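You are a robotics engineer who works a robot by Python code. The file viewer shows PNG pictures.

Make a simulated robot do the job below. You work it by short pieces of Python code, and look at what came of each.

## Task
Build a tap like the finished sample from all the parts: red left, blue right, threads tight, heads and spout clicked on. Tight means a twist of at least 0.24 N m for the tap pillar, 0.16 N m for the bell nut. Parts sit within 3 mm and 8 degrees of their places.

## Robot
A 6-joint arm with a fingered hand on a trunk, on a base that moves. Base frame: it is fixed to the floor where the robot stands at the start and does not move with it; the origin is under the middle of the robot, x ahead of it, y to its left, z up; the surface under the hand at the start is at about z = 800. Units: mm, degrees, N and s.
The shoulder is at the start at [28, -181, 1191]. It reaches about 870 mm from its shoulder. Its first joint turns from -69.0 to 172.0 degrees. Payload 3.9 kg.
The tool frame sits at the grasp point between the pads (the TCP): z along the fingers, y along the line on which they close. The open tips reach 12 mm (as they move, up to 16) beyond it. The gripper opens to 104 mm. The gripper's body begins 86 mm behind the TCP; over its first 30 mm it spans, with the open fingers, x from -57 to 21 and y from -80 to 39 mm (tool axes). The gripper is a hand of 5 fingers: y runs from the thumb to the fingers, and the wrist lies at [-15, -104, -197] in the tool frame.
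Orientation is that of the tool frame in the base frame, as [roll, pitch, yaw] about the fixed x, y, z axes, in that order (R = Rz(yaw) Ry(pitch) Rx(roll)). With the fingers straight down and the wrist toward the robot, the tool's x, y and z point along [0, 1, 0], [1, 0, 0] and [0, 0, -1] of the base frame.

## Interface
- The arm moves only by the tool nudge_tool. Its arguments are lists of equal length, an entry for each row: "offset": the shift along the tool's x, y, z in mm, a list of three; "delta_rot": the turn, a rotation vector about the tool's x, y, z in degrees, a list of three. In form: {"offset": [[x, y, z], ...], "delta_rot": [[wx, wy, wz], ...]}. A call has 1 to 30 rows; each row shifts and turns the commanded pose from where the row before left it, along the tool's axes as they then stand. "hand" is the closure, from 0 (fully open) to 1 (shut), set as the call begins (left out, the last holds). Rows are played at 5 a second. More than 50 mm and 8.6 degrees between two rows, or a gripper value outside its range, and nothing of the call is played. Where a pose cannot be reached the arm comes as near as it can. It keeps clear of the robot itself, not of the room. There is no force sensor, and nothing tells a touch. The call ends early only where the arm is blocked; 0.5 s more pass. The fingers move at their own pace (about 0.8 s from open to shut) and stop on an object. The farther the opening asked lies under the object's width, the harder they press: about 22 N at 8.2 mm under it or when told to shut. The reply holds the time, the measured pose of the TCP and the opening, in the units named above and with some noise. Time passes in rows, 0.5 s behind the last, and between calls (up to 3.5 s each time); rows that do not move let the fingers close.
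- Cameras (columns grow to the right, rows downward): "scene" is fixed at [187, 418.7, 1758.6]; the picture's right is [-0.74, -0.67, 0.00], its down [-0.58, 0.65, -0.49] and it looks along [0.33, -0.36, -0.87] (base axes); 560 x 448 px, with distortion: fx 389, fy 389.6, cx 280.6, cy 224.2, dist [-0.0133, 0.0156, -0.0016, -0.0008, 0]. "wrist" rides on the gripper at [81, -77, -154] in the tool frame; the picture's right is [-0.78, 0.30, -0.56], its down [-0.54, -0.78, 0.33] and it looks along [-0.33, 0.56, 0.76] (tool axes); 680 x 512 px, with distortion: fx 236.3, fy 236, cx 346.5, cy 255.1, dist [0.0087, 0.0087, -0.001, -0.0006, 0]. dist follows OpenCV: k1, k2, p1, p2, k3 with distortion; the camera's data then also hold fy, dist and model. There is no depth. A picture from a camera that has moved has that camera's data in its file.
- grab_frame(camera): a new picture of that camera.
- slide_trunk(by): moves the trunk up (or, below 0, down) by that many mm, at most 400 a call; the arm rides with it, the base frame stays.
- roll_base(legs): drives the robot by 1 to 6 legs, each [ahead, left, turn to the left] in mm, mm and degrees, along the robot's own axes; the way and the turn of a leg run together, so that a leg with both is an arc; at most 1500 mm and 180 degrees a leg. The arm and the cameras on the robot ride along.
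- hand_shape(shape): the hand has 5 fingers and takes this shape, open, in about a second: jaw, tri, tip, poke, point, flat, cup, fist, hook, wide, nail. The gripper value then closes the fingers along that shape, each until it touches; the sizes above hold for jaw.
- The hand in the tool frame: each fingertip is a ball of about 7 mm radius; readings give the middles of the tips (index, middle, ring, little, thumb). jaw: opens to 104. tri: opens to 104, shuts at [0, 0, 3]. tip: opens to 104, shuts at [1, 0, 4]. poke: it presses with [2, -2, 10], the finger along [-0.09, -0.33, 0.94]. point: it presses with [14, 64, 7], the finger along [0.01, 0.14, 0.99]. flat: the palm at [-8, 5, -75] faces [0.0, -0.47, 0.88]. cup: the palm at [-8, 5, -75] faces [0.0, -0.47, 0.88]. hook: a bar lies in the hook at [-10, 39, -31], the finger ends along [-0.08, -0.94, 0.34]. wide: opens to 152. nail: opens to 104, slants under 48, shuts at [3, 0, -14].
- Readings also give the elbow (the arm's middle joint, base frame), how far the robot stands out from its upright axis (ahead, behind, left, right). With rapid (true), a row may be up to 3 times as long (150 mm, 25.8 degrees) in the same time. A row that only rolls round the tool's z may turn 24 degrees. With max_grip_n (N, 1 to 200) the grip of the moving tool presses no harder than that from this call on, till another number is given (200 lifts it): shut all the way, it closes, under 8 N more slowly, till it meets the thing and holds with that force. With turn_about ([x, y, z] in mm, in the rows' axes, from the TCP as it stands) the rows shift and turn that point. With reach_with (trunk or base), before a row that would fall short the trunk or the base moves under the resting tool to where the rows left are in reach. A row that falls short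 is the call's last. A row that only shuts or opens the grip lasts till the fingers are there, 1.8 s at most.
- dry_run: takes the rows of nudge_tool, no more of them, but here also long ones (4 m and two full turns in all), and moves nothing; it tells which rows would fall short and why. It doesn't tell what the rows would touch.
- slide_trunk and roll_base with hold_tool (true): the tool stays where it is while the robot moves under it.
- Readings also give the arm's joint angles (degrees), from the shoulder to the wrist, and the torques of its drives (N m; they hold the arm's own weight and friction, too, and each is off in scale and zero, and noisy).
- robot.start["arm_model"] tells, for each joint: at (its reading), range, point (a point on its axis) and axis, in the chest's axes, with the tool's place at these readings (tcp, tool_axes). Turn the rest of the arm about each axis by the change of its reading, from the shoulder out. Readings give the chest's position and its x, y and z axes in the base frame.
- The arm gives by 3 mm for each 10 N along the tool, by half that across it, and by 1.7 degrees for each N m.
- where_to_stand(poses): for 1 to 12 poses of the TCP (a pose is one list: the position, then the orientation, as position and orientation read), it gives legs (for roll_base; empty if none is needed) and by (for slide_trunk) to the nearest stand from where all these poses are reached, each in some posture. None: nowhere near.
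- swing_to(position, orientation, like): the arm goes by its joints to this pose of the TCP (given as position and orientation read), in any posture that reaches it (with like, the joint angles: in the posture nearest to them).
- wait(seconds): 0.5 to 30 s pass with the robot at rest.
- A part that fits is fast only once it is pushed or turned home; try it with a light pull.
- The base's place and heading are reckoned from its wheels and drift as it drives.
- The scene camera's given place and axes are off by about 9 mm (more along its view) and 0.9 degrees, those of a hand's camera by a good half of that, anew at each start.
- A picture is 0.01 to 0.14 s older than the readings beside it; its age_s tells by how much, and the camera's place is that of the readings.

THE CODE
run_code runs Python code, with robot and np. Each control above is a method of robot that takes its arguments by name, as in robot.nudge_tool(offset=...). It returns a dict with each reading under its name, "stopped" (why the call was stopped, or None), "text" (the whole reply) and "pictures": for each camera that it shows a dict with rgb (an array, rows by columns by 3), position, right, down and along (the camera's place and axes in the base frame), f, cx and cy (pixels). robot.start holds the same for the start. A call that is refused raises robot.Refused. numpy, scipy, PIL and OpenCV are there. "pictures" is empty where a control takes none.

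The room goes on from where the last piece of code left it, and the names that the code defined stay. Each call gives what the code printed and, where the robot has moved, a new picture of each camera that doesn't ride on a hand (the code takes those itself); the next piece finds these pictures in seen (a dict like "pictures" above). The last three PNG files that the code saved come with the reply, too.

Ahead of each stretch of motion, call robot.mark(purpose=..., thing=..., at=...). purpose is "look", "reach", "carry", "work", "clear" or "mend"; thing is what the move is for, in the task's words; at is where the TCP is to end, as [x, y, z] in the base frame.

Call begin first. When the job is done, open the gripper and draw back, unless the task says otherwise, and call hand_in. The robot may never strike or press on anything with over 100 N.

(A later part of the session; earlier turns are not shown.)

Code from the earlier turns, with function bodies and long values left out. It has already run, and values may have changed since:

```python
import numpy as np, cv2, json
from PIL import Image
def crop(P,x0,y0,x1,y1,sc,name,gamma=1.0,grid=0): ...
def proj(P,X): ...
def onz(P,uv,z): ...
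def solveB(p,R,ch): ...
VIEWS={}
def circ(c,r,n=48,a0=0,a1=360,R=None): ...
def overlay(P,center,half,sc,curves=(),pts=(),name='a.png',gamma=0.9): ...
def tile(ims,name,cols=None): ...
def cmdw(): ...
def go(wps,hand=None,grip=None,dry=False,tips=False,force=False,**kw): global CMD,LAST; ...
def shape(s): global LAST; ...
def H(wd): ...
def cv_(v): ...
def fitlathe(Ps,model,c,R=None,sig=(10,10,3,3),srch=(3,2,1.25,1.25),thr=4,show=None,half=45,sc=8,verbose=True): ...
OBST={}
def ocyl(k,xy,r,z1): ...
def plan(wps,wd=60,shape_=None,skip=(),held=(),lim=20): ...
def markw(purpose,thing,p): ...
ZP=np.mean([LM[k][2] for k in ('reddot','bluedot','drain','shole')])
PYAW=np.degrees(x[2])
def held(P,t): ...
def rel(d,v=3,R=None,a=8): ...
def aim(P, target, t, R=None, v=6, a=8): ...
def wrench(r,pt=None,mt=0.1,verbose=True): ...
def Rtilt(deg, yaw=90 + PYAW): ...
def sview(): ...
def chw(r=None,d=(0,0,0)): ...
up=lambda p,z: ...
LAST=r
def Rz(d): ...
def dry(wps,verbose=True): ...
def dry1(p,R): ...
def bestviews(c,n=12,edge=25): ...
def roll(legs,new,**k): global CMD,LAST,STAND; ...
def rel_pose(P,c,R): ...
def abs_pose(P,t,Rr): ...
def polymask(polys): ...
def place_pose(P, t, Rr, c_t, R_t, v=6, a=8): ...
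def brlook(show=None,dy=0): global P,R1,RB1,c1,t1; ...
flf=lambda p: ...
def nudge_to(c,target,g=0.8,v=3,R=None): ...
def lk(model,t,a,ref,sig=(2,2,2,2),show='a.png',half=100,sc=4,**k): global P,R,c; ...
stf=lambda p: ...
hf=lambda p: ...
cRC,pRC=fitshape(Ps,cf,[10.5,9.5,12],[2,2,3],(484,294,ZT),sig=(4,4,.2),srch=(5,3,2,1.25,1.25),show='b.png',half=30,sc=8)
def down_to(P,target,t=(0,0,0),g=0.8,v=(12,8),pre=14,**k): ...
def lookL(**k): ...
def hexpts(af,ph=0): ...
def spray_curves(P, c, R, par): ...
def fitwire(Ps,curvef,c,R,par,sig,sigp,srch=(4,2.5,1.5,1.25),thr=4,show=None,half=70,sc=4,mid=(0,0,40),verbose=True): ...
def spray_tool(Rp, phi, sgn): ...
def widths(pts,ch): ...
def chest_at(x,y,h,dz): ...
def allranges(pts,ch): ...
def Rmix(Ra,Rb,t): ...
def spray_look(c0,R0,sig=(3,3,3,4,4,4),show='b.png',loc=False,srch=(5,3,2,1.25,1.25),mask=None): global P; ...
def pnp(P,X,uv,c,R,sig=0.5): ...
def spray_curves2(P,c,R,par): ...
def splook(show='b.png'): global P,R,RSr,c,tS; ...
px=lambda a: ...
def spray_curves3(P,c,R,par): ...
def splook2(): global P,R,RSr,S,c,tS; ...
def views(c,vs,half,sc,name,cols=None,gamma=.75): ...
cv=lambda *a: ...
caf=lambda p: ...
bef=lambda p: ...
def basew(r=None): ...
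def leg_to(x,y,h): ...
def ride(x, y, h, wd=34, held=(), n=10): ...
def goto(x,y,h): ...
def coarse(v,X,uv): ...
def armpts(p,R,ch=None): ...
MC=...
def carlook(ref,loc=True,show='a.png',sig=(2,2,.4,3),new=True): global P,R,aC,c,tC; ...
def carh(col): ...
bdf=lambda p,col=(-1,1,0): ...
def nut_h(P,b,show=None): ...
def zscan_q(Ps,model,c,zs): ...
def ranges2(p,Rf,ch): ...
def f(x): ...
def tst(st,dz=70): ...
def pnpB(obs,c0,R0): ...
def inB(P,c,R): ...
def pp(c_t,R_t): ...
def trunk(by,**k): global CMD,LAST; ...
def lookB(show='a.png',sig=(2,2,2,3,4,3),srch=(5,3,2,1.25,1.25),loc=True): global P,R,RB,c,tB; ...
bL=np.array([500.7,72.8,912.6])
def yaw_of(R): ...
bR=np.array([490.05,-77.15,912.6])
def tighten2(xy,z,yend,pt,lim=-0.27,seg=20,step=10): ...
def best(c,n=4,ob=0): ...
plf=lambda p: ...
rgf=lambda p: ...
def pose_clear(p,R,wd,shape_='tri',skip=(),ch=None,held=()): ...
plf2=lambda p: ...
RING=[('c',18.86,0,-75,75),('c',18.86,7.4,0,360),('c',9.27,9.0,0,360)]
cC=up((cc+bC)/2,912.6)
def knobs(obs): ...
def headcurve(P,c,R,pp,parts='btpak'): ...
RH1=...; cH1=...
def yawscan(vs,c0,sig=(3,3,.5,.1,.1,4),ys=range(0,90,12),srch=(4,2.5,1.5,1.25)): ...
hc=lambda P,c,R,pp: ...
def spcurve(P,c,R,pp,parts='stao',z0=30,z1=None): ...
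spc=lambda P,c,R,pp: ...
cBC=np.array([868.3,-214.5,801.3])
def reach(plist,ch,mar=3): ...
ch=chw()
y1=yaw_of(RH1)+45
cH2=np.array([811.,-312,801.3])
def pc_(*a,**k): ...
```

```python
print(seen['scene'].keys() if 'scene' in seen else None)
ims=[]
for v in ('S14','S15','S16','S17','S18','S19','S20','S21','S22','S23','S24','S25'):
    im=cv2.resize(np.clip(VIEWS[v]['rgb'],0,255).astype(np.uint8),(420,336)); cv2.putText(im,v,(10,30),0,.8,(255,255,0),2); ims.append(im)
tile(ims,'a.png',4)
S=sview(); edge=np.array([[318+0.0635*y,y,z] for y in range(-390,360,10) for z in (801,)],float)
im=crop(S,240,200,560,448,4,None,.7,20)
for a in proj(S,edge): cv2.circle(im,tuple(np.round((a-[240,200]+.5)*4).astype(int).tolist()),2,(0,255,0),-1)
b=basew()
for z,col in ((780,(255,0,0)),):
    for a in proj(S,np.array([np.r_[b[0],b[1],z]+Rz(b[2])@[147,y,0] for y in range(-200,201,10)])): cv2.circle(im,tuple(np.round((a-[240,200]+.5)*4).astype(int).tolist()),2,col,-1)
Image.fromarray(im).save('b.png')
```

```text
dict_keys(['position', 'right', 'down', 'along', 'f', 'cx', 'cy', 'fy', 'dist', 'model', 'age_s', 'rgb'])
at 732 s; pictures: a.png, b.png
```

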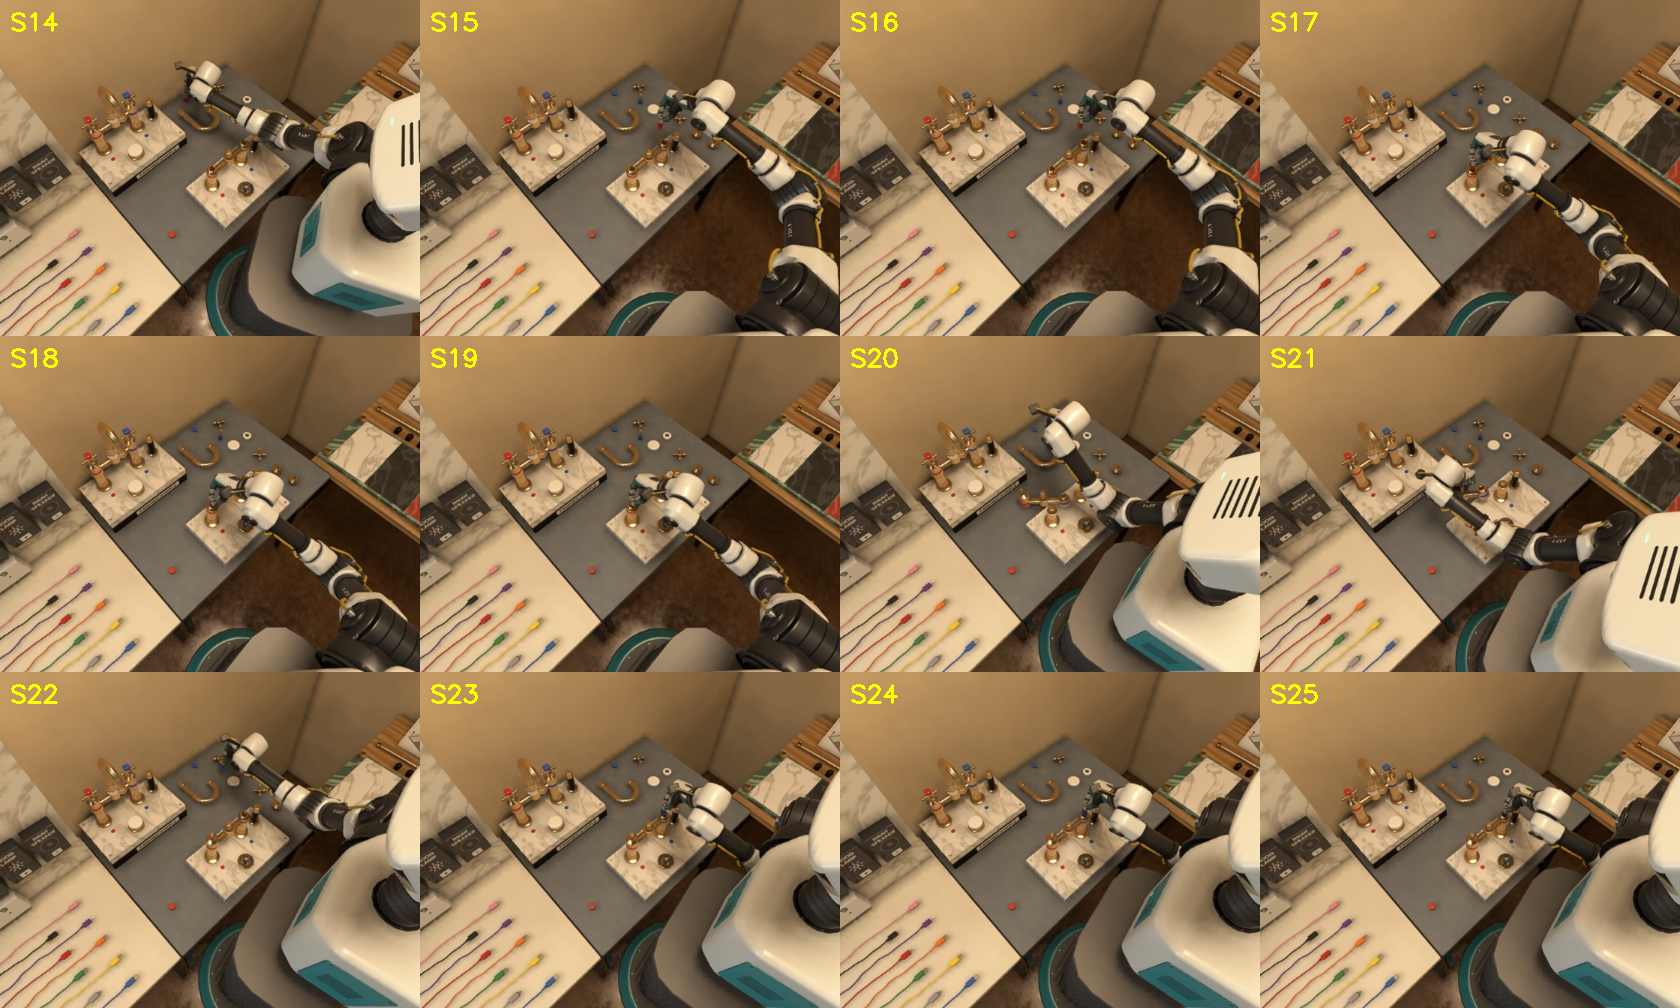

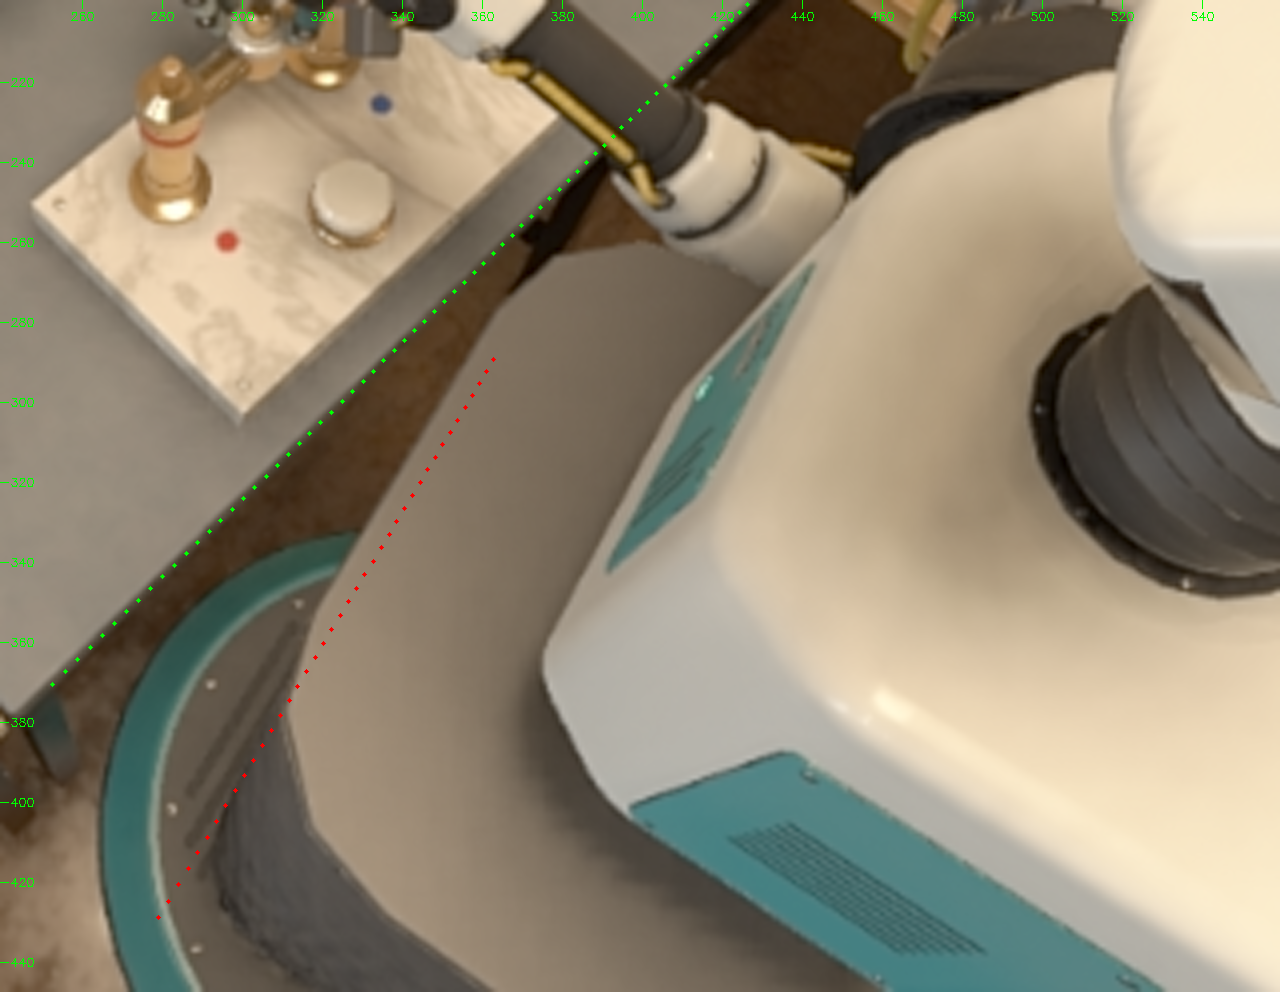

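```python
uv=np.array([(337,429),(317,406),(312,377),(320,348),(364,277),(378,264),(400,260)],float)
for z in (800,900,950,1000,1050):
    X=onz(S,uv,z); l=(X-[b[0],b[1],0])@Rz(b[2]); print(z,l[:,:2].round().tolist())
S14=cv_('S14'); crop(S14,260,200,560,448,4,'a.png',.7,20)
```

```text
800 [[40.0, 129.0], [101.0, 114.0], [143.0, 67.0], [162.0, -0.0], [160.0, -224.0], [147.0, -278.0], [102.0, -323.0]]
900 [[49.0, 138.0], [104.0, 125.0], [142.0, 83.0], [159.0, 22.0], [158.0, -178.0], [145.0, -227.0], [105.0, -267.0]]
950 [[54.0, 143.0], [106.0, 130.0], [142.0, 91.0], [158.0, 34.0], [156.0, -155.0], [145.0, -202.0], [107.0, -239.0]]
1000 [[59.0, 148.0], [108.0, 136.0], [141.0, 99.0], [156.0, 45.0], [155.0, -133.0], [144.0, -176.0], [109.0, -211.0]]
1050 [[64.0, 152.0], [109.0, 141.0], [141.0, 107.0], [155.0, 56.0], [154.0, -110.0], [143.0, -150.0], [110.0, -183.0]]
at 732 s; pictures: a.png
```

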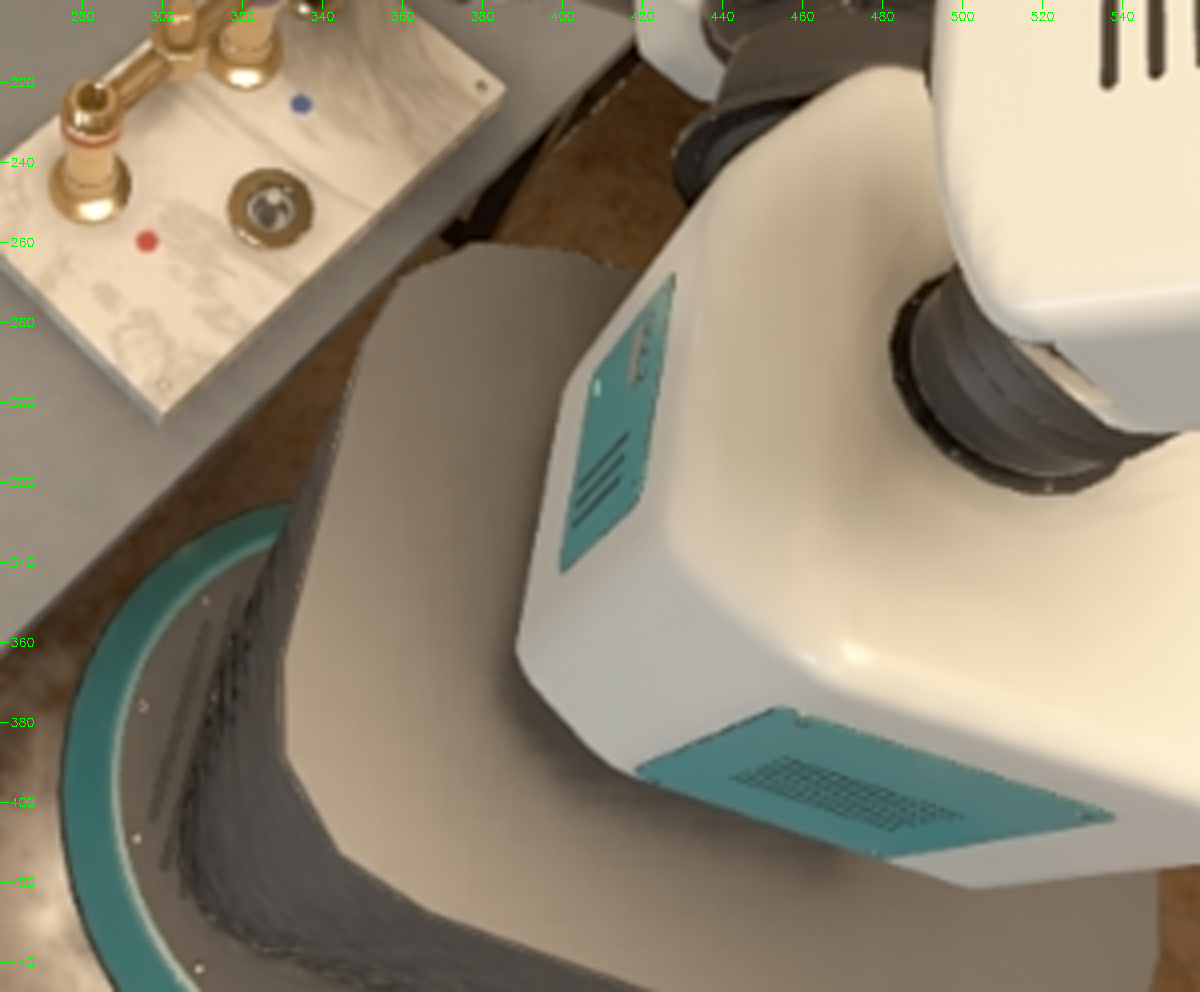

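```python
markw('clear','white spout ring',(510,0,1000))
go([rel([0,0,4],5)]); shape('tip')
TL=17; Rh=Rtilt(TL,y1); tp=np.array([0,0,3.8]); pk=up(cH1,cH1[2]+17)-Rh@tp-[3,2.5,4]
w=[rel([2,0,45],15),((560,-25,1003),Rtilt(5,106),26,8)]
w2=[((585,-170,960),Rtilt(12,97),32,8),(pk+[0,8,75],Rh,32,8),(pk+[0,0,34],Rh,20,8)]
Q=plan(w,wd=102,shape_='tip',lim=15); Q=plan(w+w2+[(pk,Rh,10,8)],wd=36,shape_='tip',lim=25,skip=('head1',)); print(np.abs(np.diff(Q,axis=0)).max(0).round()); dry(w+w2)
```

```text
t 732.9 pos [504.19  -1.56 954.1 ] yaw 112.1 dev [-0.66  2.65  4.68] rdev [-0.2   0.06  0.13] w 23.9 stop None
   q [-8.1, 12.2, 0.0, 132.4, 15.8, -85.1, -3.3] tau [5.02, 3.31, 0.31, 5.3, -1.02, 0.74, -0.19]
tip 96.0 [[2.2, 56.5, 2.4], [-9.1, -3.8, -44.5], [-24.7, -6.8, -58.3], [-37.1, -6.8, -64.4], [0.2, -57.4, 1.6]] None
model q min [ -8.  15. 127.  18. -91.  -1.] max [  3.  26. 137.  30. -85.  13.] bad []
clear 
7 rows
model q min [-19.  15.  70.  18. -91. -17.] max [  3.  68. 137.  86. -33.  25.] bad []
clear ringC/tip -4@0, brC/tip 0@0, brC/thumb 3@0, brH/tip 5@0, table/tip 7@23, brT/tip 9@0, ringC/thumb 14@0, brC/fing 19@0, ringC/fing 20@0, brC/curl 23@0, brH/thumb 23@0, table/thumb 24@23
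24 rows
[ 4. 10.  6.  7.  9.  8.]
20 every row is in reach
at 734 s; pictures: scene
```

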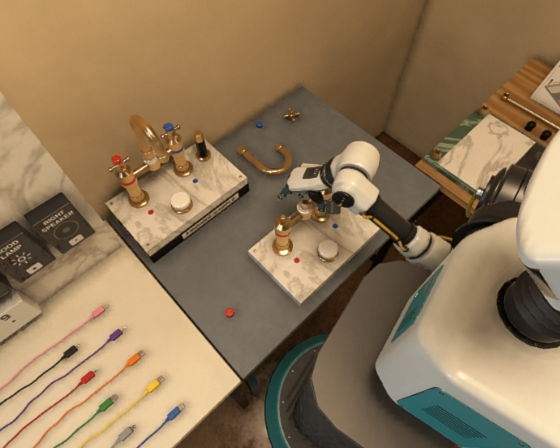

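```python
go(w,grip=200); P=lookL(verbose=False); P['mask']=None; c,R=fitlathe([P],RING[:2],up(cC,ZP+112.6),sig=(2,2,1.5,2)); print('ring',c-up(cC,ZP))
markw('reach','cross head',pk+[3,2.5,4]); go(w2,hand=H(38),tips=True)
P=lookL(); P['mask']=cv_('W172')['mask']
c,R,_=fitwire([P],hc,cH1,RH1,[],(3,3,.5,.1,.1,2),[],srch=(4,2.5,1.5,1.25),show='a.png',half=55,sc=8,mid=(0,0,17)); print(yaw_of(R),held(P,tp)-c)
```

```text
t 737.9 pos [ 562.97  -21.05 1007.  ] yaw 106.1 dev [2.97 3.95 4.  ] rdev [-0.22  0.04  0.14] w 97.0 stop None
   q [4.5, 23.2, 0.0, 127.7, 27.2, -91.2, 11.4] tau [8.33, 5.51, 0.39, 5.63, -0.77, 0.84, -0.08]
W212
fit c [494.94  -1.63 943.93] tilt [-0.54  0.74] sd [0.13 0.13 0.56 1.36 1.21] rms 0.14 inl 43/44
ring [ -0.87   0.52 113.14]
t 741.8 pos [ 563.61 -298.18  856.1 ] yaw 89.8 dev [ 0.23 -0.07  4.16] rdev [-0.2  -0.48  0.07] w 37.3 stop None
   q [-11.6, 59.4, 0.0, 80.7, 82.7, -36.8, -6.5] tau [5.82, 16.46, 0.29, 2.76, -0.42, 0.72, -0.02]
   tips [[-0.1, 26.6, 4.0], [-9.1, -4.3, -46.9], [-25.5, -7.5, -55.7], [-36.0, -8.0, -61.5], [-0.4, -26.7, 3.1]]
W213
loc W213 [-0.1   0.16 -0.62  0.06 -0.1  -0.04]  rms 0.10 inl 72/73 ['eF', 'eR', 'sFR', 'smp_sNR', 'esR']
wire c [ 566.64 -295.78  801.4 ] z [-0. -0.  1.] x [0.72 0.69 0.  ] drot [ 0.    0.01 -0.94] par [] 
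   sd [0.24 0.15 0.47 0.1  0.1  0.47] rms 0.45 inl 26/37
43.67259739650987 [-2.28  0.2  51.52]
at 742 s; pictures: scene, a.png
```

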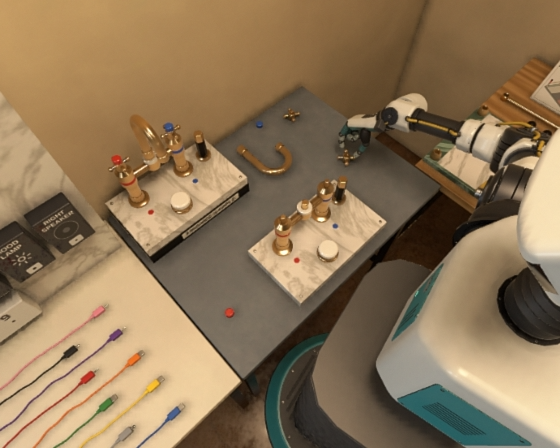

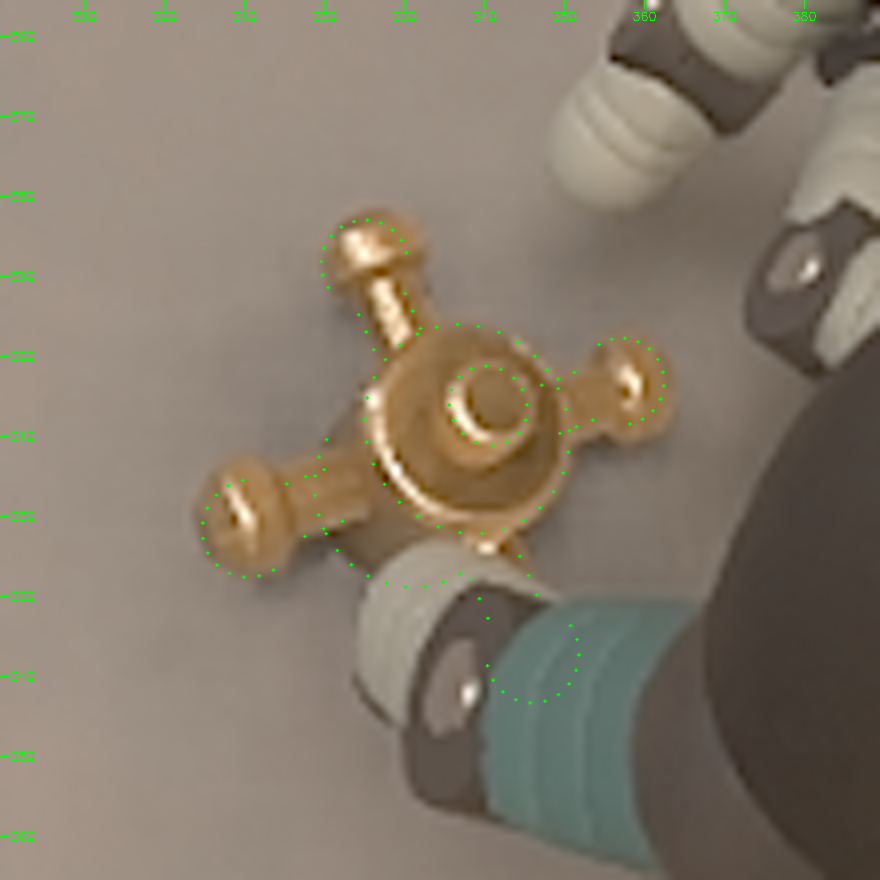

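```python
def headcurve(P,c,R,pp,parts='btpak'):
    rh,rt,h,rp,hp,za,ra,Rk,rk=pp; cam=R.T@(P['position']-c); az=np.arctan2(cam[1],cam[0]); X=[];T=[]
    def arc(r,z,a0,a1,n):
        a=az+np.radians(np.linspace(a0,a1,n)); X.append(np.c_[r*np.cos(a),r*np.sin(a),z+0*a]); T.append(np.c_[-np.sin(a),np.cos(a),0*a])
    if 'b' in parts: arc(rh,0,-75,75,12)
    if 't' in parts: arc(rt,h,70,290,24)
    if 'p' in parts: arc(rp,hp,-180,160,16)
    prof=np.array([(-3.8,rk-2.2),(-1.6,rk),(1.4,rk),(3.9,rk-2.4)])
    for k in range(4):
        d=np.array([np.cos(k*np.pi/2),np.sin(k*np.pi/2),0]); ck=d*Rk+[0,0,za]; v=cam-(d*20+[0,0,za]); v/=np.linalg.norm(v); n=np.cross(d,v); n/=np.linalg.norm(n)
        if 'a' in parts:
            for s in (1,-1):
                t=np.linspace(14.5,18,3)[:,None]; X.append(d*t+[0,0,za]+s*ra*n); T.append(np.tile(d,(3,1)))
        if 'k' in parts:
            v=cam-ck; v/=np.linalg.norm(v); e1=np.cross(d,v); e1/=np.linalg.norm(e1); e2=np.cross(v,e1); a=np.radians(np.linspace(-20,200,14))[:,None]
            nn=np.cos(a)*e1+np.sin(a)*e2; dn=nn@d; rad=nn-dn[:,None]*d; rl=np.linalg.norm(rad,axis=1); i=(dn[:,None]*prof[:,0]+rl[:,None]*prof[:,1]).argmax(1)
            X.append(ck+prof[i,0][:,None]*d+prof[i,1][:,None]*rad/rl[:,None]); T.append(-np.sin(a)*e1+np.cos(a)*e2)
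    return np.concatenate(X),np.concatenate(T)
def gold(P):
    Q=dict(P); a=P['rgb'].astype(np.float32); s=(a[...,0]-a[...,2])/(a.sum(2)+30); g=np.clip((s-0.08)/0.14,0,1); g=np.maximum(g,np.clip((a[...,0]-190)/30,0,1))
    Q['rgb']=np.repeat((g*200)[...,None],3,2).astype(np.float32); Q.pop('img',None); return Q
vs=cv('W213','W179','W178','W180')
for Q in vs[1:]: Q['mask']=None
tile([overlay(gold(Q),cH1+[0,0,17],45,5,name=None) for Q in vs],'b.png',4)
cH1n,RH1n,pH=fitwire([gold(Q) for Q in vs],lambda P,c,R,pp:headcurve(P,c,R,pp,'btak'),cH1,RH1,[12,11.8,24.5,4.3,33.2,17.3,3.7,24,6.1],(2,2,.3,.1,.1,3),[1,1,1,.01,.01,1.5,.5,1,.5],srch=(2.5,1.5,1.25,1.25))
tile([overlay(Q,cH1+[0,0,17],45,8,[cH1n+headcurve(Q,cH1n,RH1n,pH)[0]@RH1n.T],name=None,gamma=.7) for Q in vs],'a.png',2); print(yaw_of(RH1n))
```

```text
wire c [ 566.89 -295.08  801.15] z [-0. -0.  1.] x [0.75 0.66 0.  ] drot [ 0.01  0.01 -3.37] par [11.7  12.41 23.88  4.3  33.2  16.13  3.71 24.18  6.12] 
   sd [0.16 0.17 0.26 0.1  0.1  0.17 0.2  0.11 0.37 0.01 0.01 0.32 0.11 0.12 0.07] rms 0.17 inl 177/193
41.24029274263857
at 742 s; pictures: b.png, a.png
```

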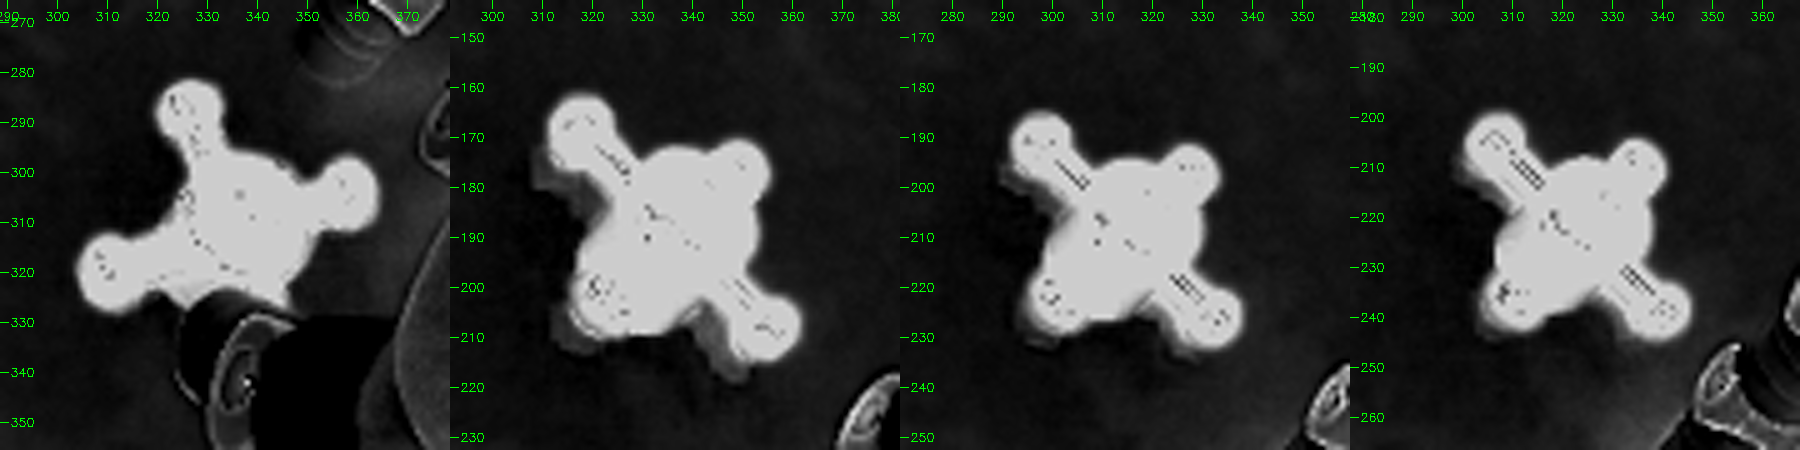

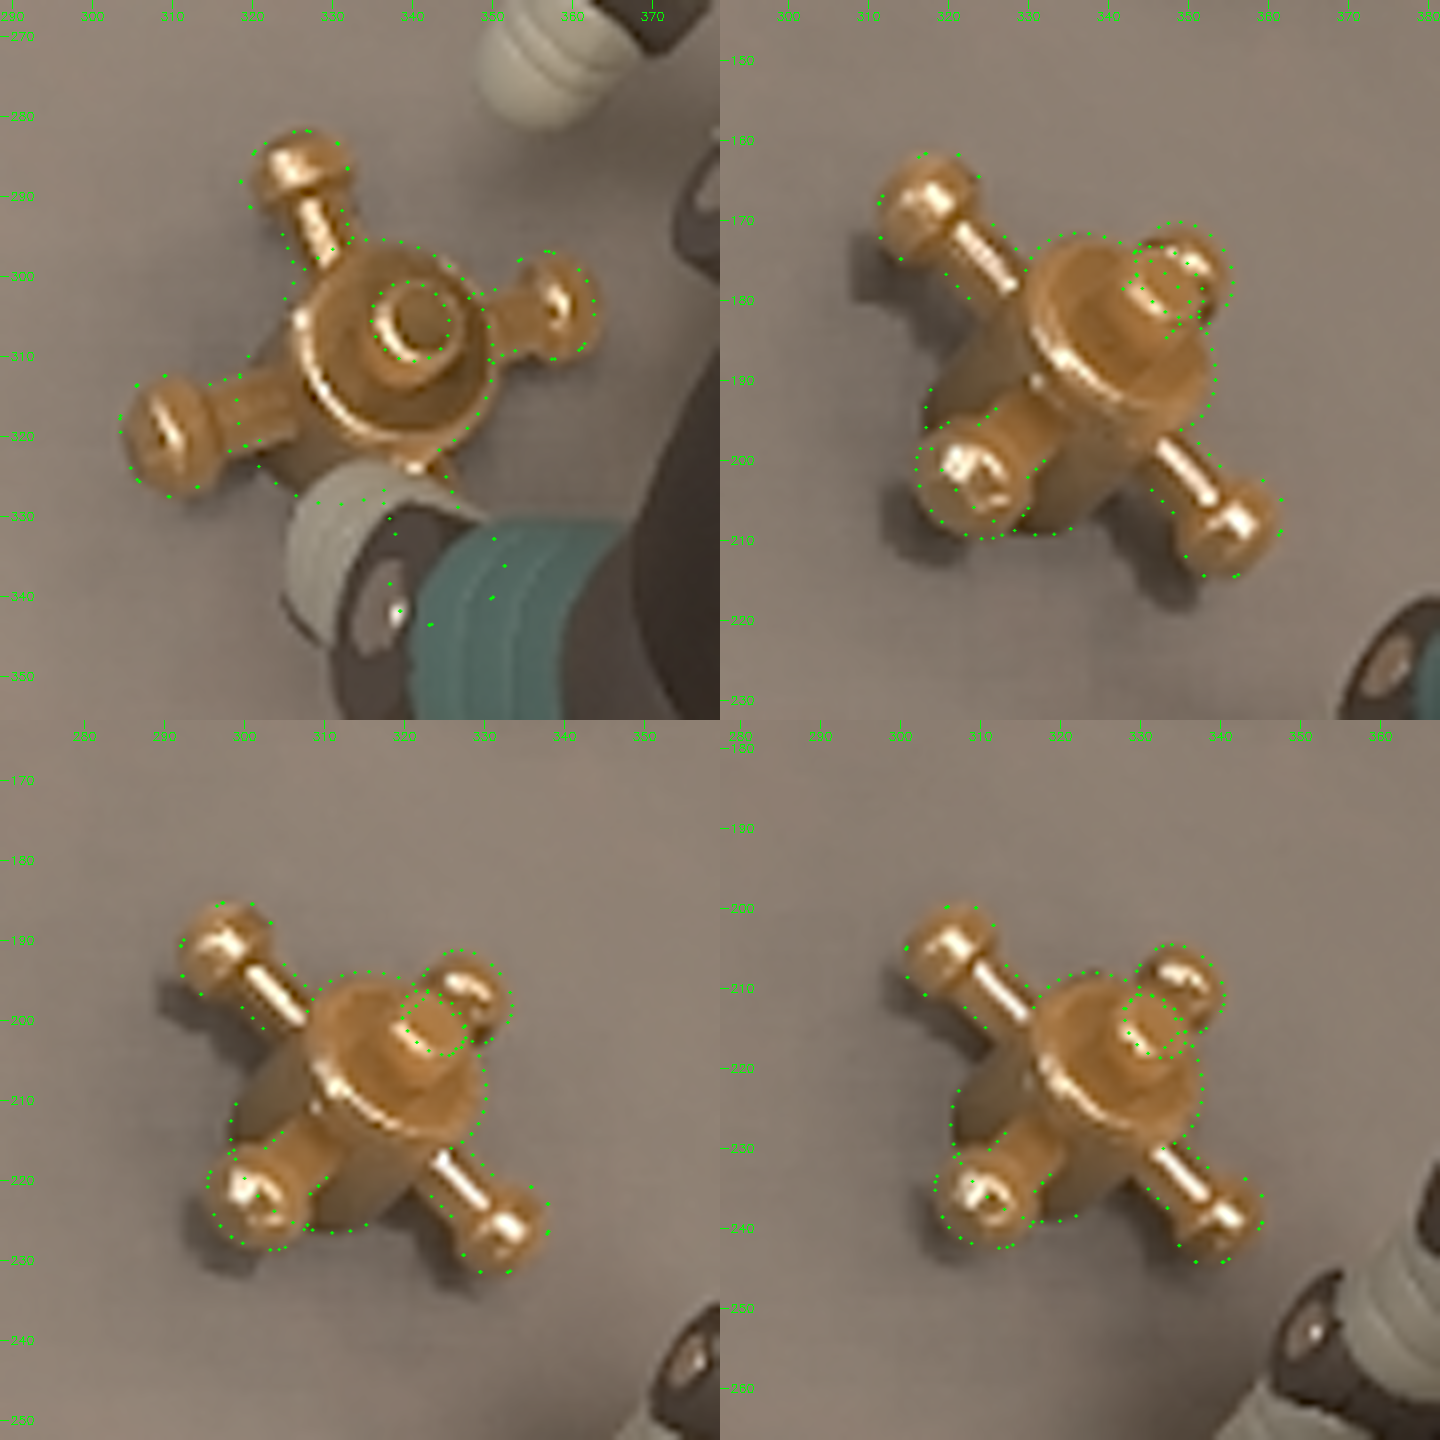

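```python
cH1,RH1=cH1n,RH1n; y1=yaw_of(RH1)+45; Rh=Rtilt(TL,y1)
hcg=lambda P,c,R,pp:headcurve(P,c,R,pH,'btak')
def fithead(P,c,R,sig=(2,2,.5,.1,.1,2),srch=(3,2,1.25,1.25),name='a.png',half=55):
    c,R,_=fitwire([gold(P)],hcg,c,R,[],sig,[],srch=srch)
    if name: overlay(P,c+R@[0,0,17],half,8,[c+headcurve(P,c,R,pH)[0]@R.T],name=name,gamma=.7)
    print('head yaw %.1f'%yaw_of(R)); return c,R
c,R=fithead(P,cH1,RH1,name=None)
a1=aim(P,c+[0,0,17],tp,Rh,8); go([(a1[0]+[0,0,14],Rh,12,8),a1],tips=True); x=wrench(LAST)
P=lookL(); P['mask']=cv_('W172')['mask']; c,R=fithead(P,c,R); print(held(P,tp)-c,P['tw'][1].T@(c+[0,0,17]-held(P,tp)))
```

```text
wire c [ 567.22 -295.7   801.23] z [-0. -0.  1.] x [0.75 0.66 0.  ] drot [ 0.   -0.01 -0.05] par [] 
   sd [0.24 0.14 0.47 0.1  0.1  0.37] rms 0.32 inl 34/34
head yaw 41.2
t 743.0 pos [ 569.52 -297.75  821.3 ] yaw 86.6 dev [3.33 0.48 4.04] rdev [-0.02 -0.38  0.27] w 37.3 stop None
   q [-6.5, 52.3, 0.0, 74.5, 77.2, -37.7, -8.0] tau [6.75, 15.5, 0.3, 3.36, -0.57, 0.77, 0.0]
   tips [[-0.1, 26.6, 4.0], [-9.1, -4.3, -46.9], [-25.5, -7.5, -55.7], [-36.0, -8.0, -61.5], [-0.4, -26.7, 3.1]]
   F [-0.5 -0.4  0.9] M [-0.02 -0.02 -0.05] sd Mz 0.08 dtau [-0.5   0.48 -0.01 -0.1   0.07  0.02]
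W214
loc W214 [-0.25 -0.63 -0.22  0.06 -0.03  0.03]  rms 0.08 inl 33/34 ['eF', 'eR', 'sFR']
wire c [ 566.5  -295.07  801.18] z [-0. -0.  1.] x [0.76 0.65 0.  ] drot [ 0.   -0.   -0.98] par [] 
   sd [0.2  0.13 0.41 0.1  0.1  0.25] rms 0.26 inl 39/45
head yaw 40.2
[ 2.49  0.43 16.16] [-0.3  -2.46 -0.99]
at 743 s; pictures: scene, a.png
```

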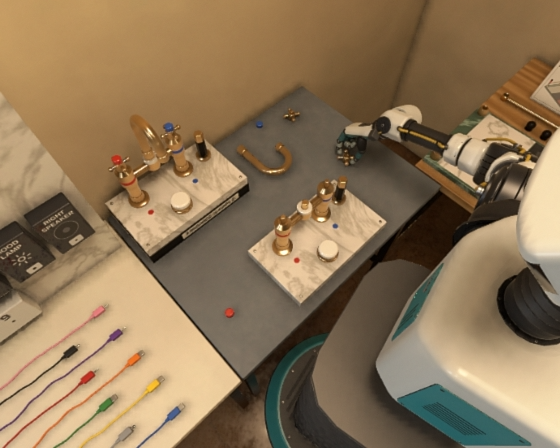

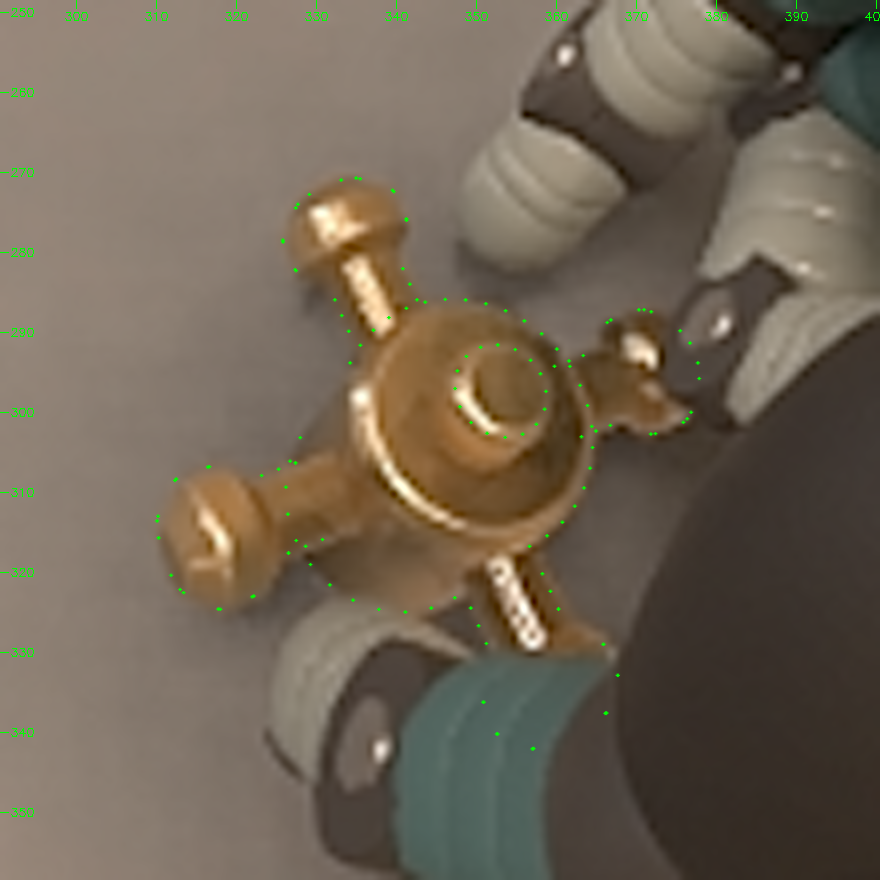

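```python
go([rel([-1.7,-0.3,0.3],3),(None,3)],hand=1,grip=22,tips=True)
OBST.pop('head1'); markw('carry','cross head',up(bR,990))
go([rel([0,0,12],6),rel([2,8,45],14)],tips=True); x=wrench(LAST)
Pk=P; P=lookL(); P['mask']=MC
tH=Pk['tw'][1].T@(c-Pk['tw'][0])*[1,0,1]; RHd=Pk['tw'][1].T@R
c,R=fithead(P,held(P,tH),P['tw'][1]@RHd,sig=(2,2,1,3,3,3),srch=(4,3,2,1.25,1.25)); tH,RHd=P['tw'][1].T@(c-P['tw'][0]),P['tw'][1].T@R; print(tH,R[:,2])
```

```text
t 744.3 pos [ 566.63 -297.11  820.7 ] yaw 86.6 dev [2.14 1.41 3.14] rdev [-0.02 -0.38  0.27] w 19.7 stop None
   q [-7.3, 52.6, 0.0, 75.1, 77.4, -37.3, -7.6] tau [7.24, 15.66, 0.38, 3.3, -0.5, 0.73, -0.06]
   tips [[1.1, 14.0, 3.5], [-9.5, -4.6, -48.6], [-25.2, -7.6, -57.3], [-36.5, -8.6, -63.7], [-0.1, -17.9, 3.5]]
t 746.4 pos [ 568.63 -288.34  866.8 ] yaw 86.6 dev [2.14 2.19 4.24] rdev [-0.02 -0.38  0.27] w 17.0 stop None
   q [-14.2, 60.3, 0.0, 85.3, 76.0, -34.4, 4.6] tau [6.78, 15.81, 0.28, 2.36, -0.71, 0.74, 0.01]
   tips [[1.8, 14.4, 3.3], [-7.8, -3.3, -59.0], [-26.1, -4.8, -65.8], [-36.9, -6.3, -70.1], [0.8, -16.5, 2.9]]
   F [-1.3 -0.9  1.7] M [ 0.    0.   -0.05] sd Mz 0.08 dtau [ 0.02  0.66 -0.28 -0.1  -0.04  0.03]
W215
loc W215 [ 0.19  0.1  -1.34  0.11 -0.16  0.01]  rms 0.14 inl 80/85 ['eF', 'eR', 'sFR', 'smp_sFR', 'esN', 'esR']
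wire c [ 567.3  -285.63  846.7 ] z [-0.01 -0.03  1.  ] x [0.68 0.74 0.03] drot [ 1.24 -0.56  7.22] par [] 
   sd [0.49 0.26 0.64 0.75 0.97 0.3 ] rms 0.20 inl 40/44
head yaw 47.5
[-3.94 -1.82 19.3 ] [-0.01 -0.02  1.  ]
at 746 s; pictures: scene, a.png
```

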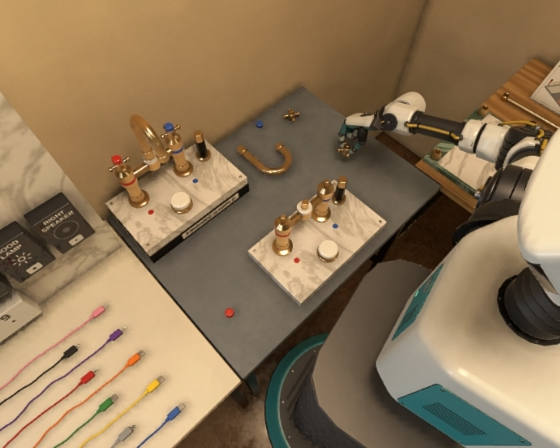

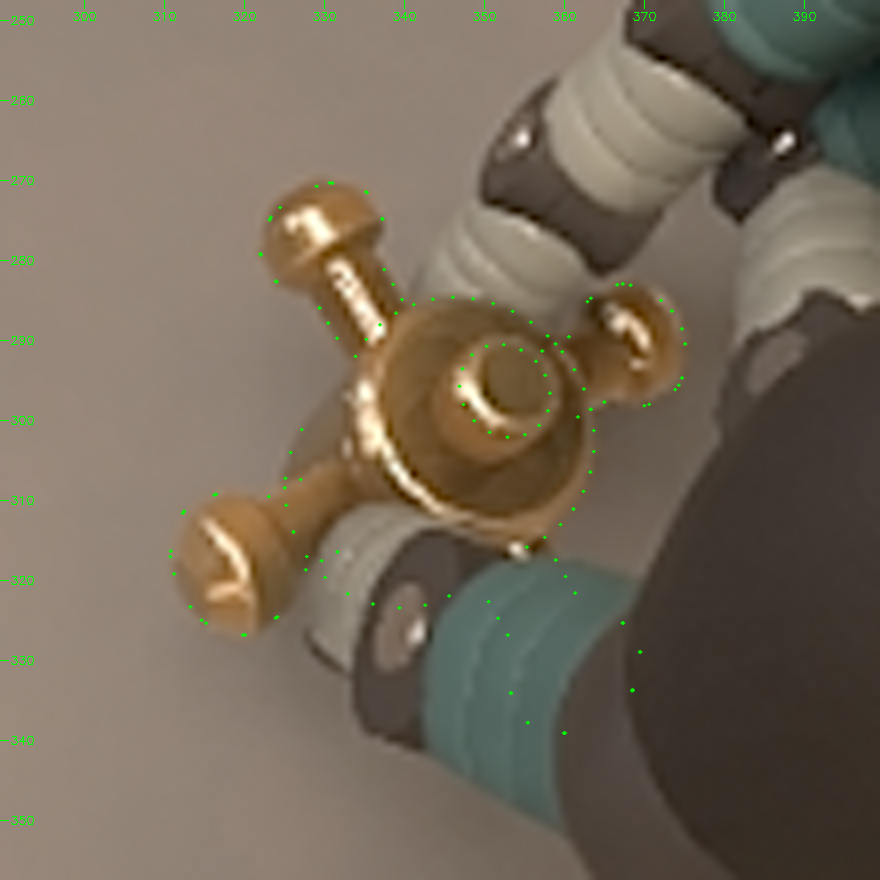

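```python
a1=place_pose(P,tH,RHd,up(bR,998),Rz(PYAW),10,8); p1,R1=a1[:2]; print(p1,yaw_of(R1),R1[:,2])
for dz_ in (0,-30,-45): print(pc_(p1+[0,0,dz_],R1,20,'tip',skip=('stemR','bellR','cartR','brB')))
Rmid=Rmix(cmdw()[1],R1,.55)
w=[((575,-200,965),Rmid,28,8),(p1+[45,-25,8],R1,26,8),(p1,R1,14,8)]
hh=[(*(tH+RHd@[x_,y_,z_]),r_,'head') for x_,y_,z_,r_ in ((0,0,8,12),(24,0,16,7),(-24,0,16,7),(0,24,16,7),(0,-24,16,7))]
Q=plan(w+[(p1+[0,0,-45],R1,15,8)],wd=20,shape_='tip',held=hh,lim=20); print(Q[::2].round()); dry(w+[(p1+[0,0,-45],R1,15,8)])
```

```text
[ 487.6   -82.35 1013.88] 34.76128882668759 [ 0.21  0.16 -0.96]
q[-7, 7, 137, -101] [(62, 'brC', 'tip'), (63, 'brT', 'tip')]
q[-10, 6, 134, -94] [(33, 'brT', 'tip'), (43, 'pilR', 'tip')]
q[-12, 6, 132, -91] [(18, 'brT', 'tip'), (28, 'pilR', 'tip')]
model q min [ -25.    6.   92.  -22. -102.   25.] max [ -1.  65. 137.  62. -32.  84.] bad []
clear bellR/head -24@16, stemR/head -14@16, cartR/head -12@16, bellR/tip -12@16, brB/head -8@16, stemR/tip 1@16, cartR/tip 2@16, brB/tip 4@16, stemR/thumb 4@16, brT/head 7@16, pilR/head 16@16, brT/tip 18@16
17 rows
[[ -19.   61.   92.   62.  -32.   25.]
 [ -25.   65.  105.   35.  -36.   65.]
 [ -22.   62.  115.   24.  -55.   81.]
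 [ -15.   50.  124.   15.  -75.   83.]
 [  -6.   29.  130.   -0.  -95.   75.]
 [  -2.   15.  132.  -13. -102.   68.]
 [  -5.   10.  135.  -18. -102.   64.]
 [  -9.    6.  135.  -21.  -98.   63.]
 [ -12.    6.  132.  -22.  -91.   66.]]
17 every row is in reach
at 746 s; pictures: scene
```

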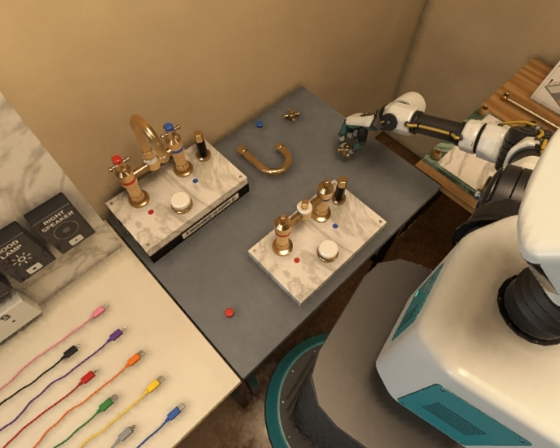

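```python
w=[((578,-200,968),Rmid,28,8),(p1+[45,-25,10],R1,26,8),(p1+[0,0,1],R1,14,8)]
go(w,tips=True)
def lookH(ref,sig=(2,2,.7,2,2,2),parts='tpak',g=False,srch=(2.5,1.5,1.25,1.25)):
    global P,c,R,tH,RHd
    P=lookL(); P['mask']=MC
    c,R,_=fitwire([gold(P) if g else P],lambda P,c,R,pp:headcurve(P,c,R,pH2,parts),held(P,tH),P['tw'][1]@RHd,[],sig,[],srch=srch)
    overlay(P,c+R@[0,0,10],60,8,[c+headcurve(P,c,R,pH2)[0]@R.T,circ(up(ref,ZP+137.9),12.1,40),circ(up(ref,ZP+128.8),20.94,50)],name='a.png',gamma=.7)
    tH,RHd=P['tw'][1].T@(c-P['tw'][0]),P['tw'][1].T@R; print('in hand',tH,'off',c-ref,'yaw %.1f'%yaw_of(R),'axis',R[:,2].round(3))
pH2=pH.copy(); pH2[[1,6,8]]-=[.35,.3,.3]
lookH(up(bR,ZP+139))
cb_,_=fitlathe([P],[('c',20.94,18.1,-100,100),('c',20.94,0,-70,70)],up(bR,ZP+110.7),sig=(1,1,.2,.01),srch=(2,1.25,1.25)); print(cb_-bR)
```

```text
t 749.8 pos [ 489.8   -77.99 1018.  ] yaw 34.9 dev [2.19 4.35 3.12] rdev [-0.08 -0.51  0.06] w 15.7 stop None
   q [-5.0, 3.9, 0.0, 137.0, -23.8, -101.1, 59.5] tau [6.09, 2.87, 0.28, 5.35, -0.96, 0.66, -0.01]
   tips [[0.1, 14.3, 3.9], [-7.8, -3.3, -59.0], [-26.1, -4.8, -65.8], [-36.9, -6.3, -70.1], [2.0, -17.3, 1.7]]
W216
loc W216 [-0.08  0.43 -0.46 -0.07  0.02  0.03]  rms 0.15 inl 245/249 ['reddot', 'bluedot', 'smp_blue', 'eF', 'eN', 'eL', 'sFL', 'sNR', 'smp_sNR', 'smp_sFR', 'esN', 'esR']
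wire c [490.98 -73.71 998.93] z [-0.02 -0.03  1.  ] x [ 1.   -0.09  0.02] drot [ 1.9  -0.99 -1.24] par [] 
   sd [0.23 0.37 0.51 0.62 0.58 0.27] rms 0.23 inl 46/49
in hand [-3.06 -1.31 19.26] off [ 0.93  3.44 29.14] yaw -5.3 axis [-0.02 -0.03  1.  ]
fit c [490.08 -76.74 941.49] tilt [-0. -0.] sd [0.16 0.15 0.2  0.01 0.01] rms 0.25 inl 19/22
[ 0.03  0.41 28.89]
at 750 s; pictures: scene, a.png
```

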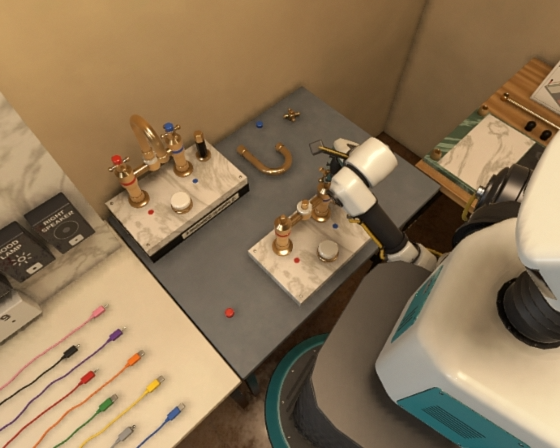

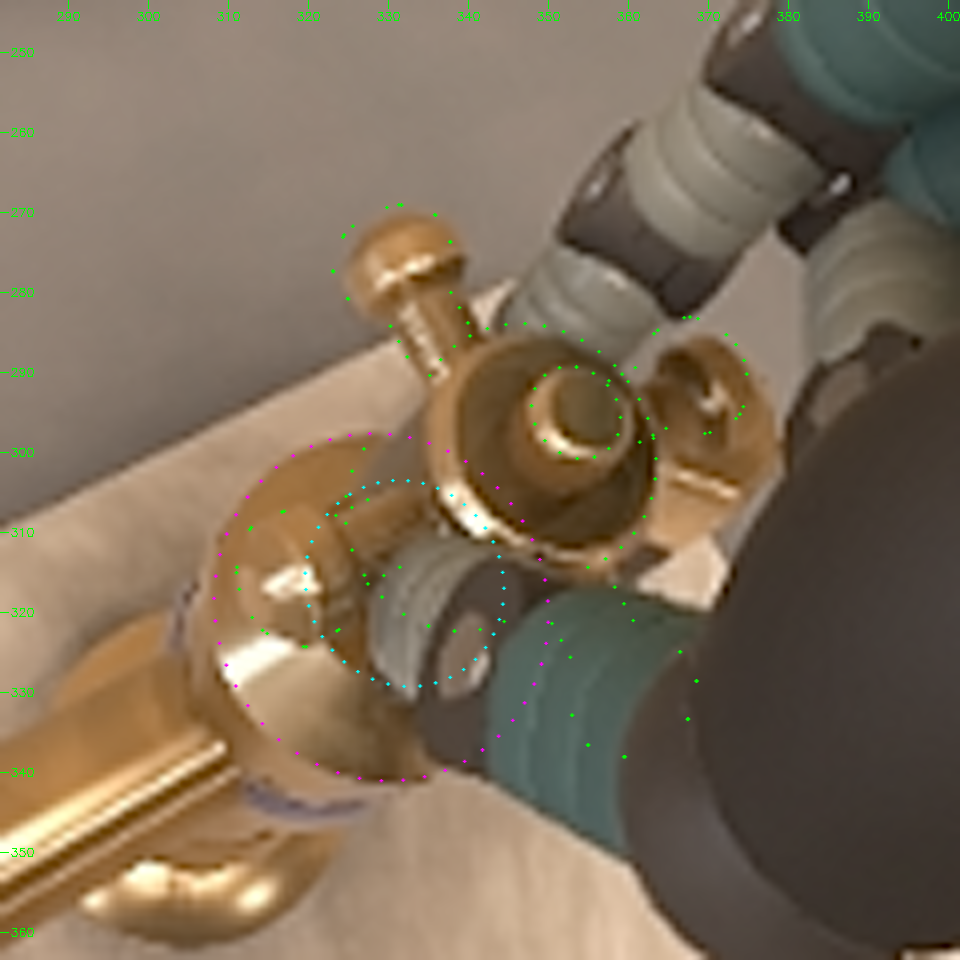

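```python
Rk,za=pH[7],pH[5]
def loc_knobs(P,c,R):
    return [(k,proj(P,c+R@[Rk*np.cos(k*np.pi/2),Rk*np.sin(k*np.pi/2),za]).round(1)) for k in range(4)]
print(loc_knobs(P,c,R))
kn={tuple(u):k for k,u in loc_knobs(P,c,R)}
def near(u): return min(loc_knobs(P,c,R),key=lambda a:np.linalg.norm(a[1]-u))[0]
obs=[(P,(Rk*np.cos(near(np.array(u))*np.pi/2),Rk*np.sin(near(np.array(u))*np.pi/2),za),u) for u in ((332.2,276.8),(368.3,293),(317,314.5))]+[(P,(0,0,33.2),(354.5,295)),(P,(0,0,25.5),(349.5,299.7))]
c2,R2=pnpB(obs,c,R); tH,RHd=P['tw'][1].T@(c2-P['tw'][0]),P['tw'][1].T@R2
c,R,_=fitwire([P],lambda P,c,R,pp:headcurve(P,c,R,pH2,'tpak'),c2,R2,[],(1,1,.7,2,2,1.5),[],srch=(1.5,1.25,1.25))
overlay(P,c+R@[0,0,10],60,8,[c+headcurve(P,c,R,pH2)[0]@R.T],name='a.png',gamma=.7)
tH,RHd=P['tw'][1].T@(c-P['tw'][0]),P['tw'][1].T@R; print('in hand',tH,'off',c-bR,'yaw %.1f'%yaw_of(R),'axis',R[:,2].round(3))
```

```text
[(0, array([330.4, 275.5])), (1, array([318.2, 315.9])), (2, array([360.9, 330.9])), (3, array([368.5, 290.4]))]
[-0.7  1.1 -0.8  2.9  0.8 -3.6] [-0.5 -0.6  0.3  0.5  0.6  0.1 -0.5  0.5  0.2 -0.6]
wire c [489.57 -73.4  998.52] z [ 0.02 -0.05  1.  ] x [ 0.99 -0.15 -0.03] drot [-1.87  1.72  0.55] par [] 
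   sd [0.19 0.34 0.51 0.47 0.45 0.3 ] rms 0.28 inl 44/53
in hand [-4.12 -2.37 19.39] off [-0.48  3.75 85.92] yaw -8.4 axis [ 0.02 -0.05  1.  ]
at 750 s; pictures: a.png
```

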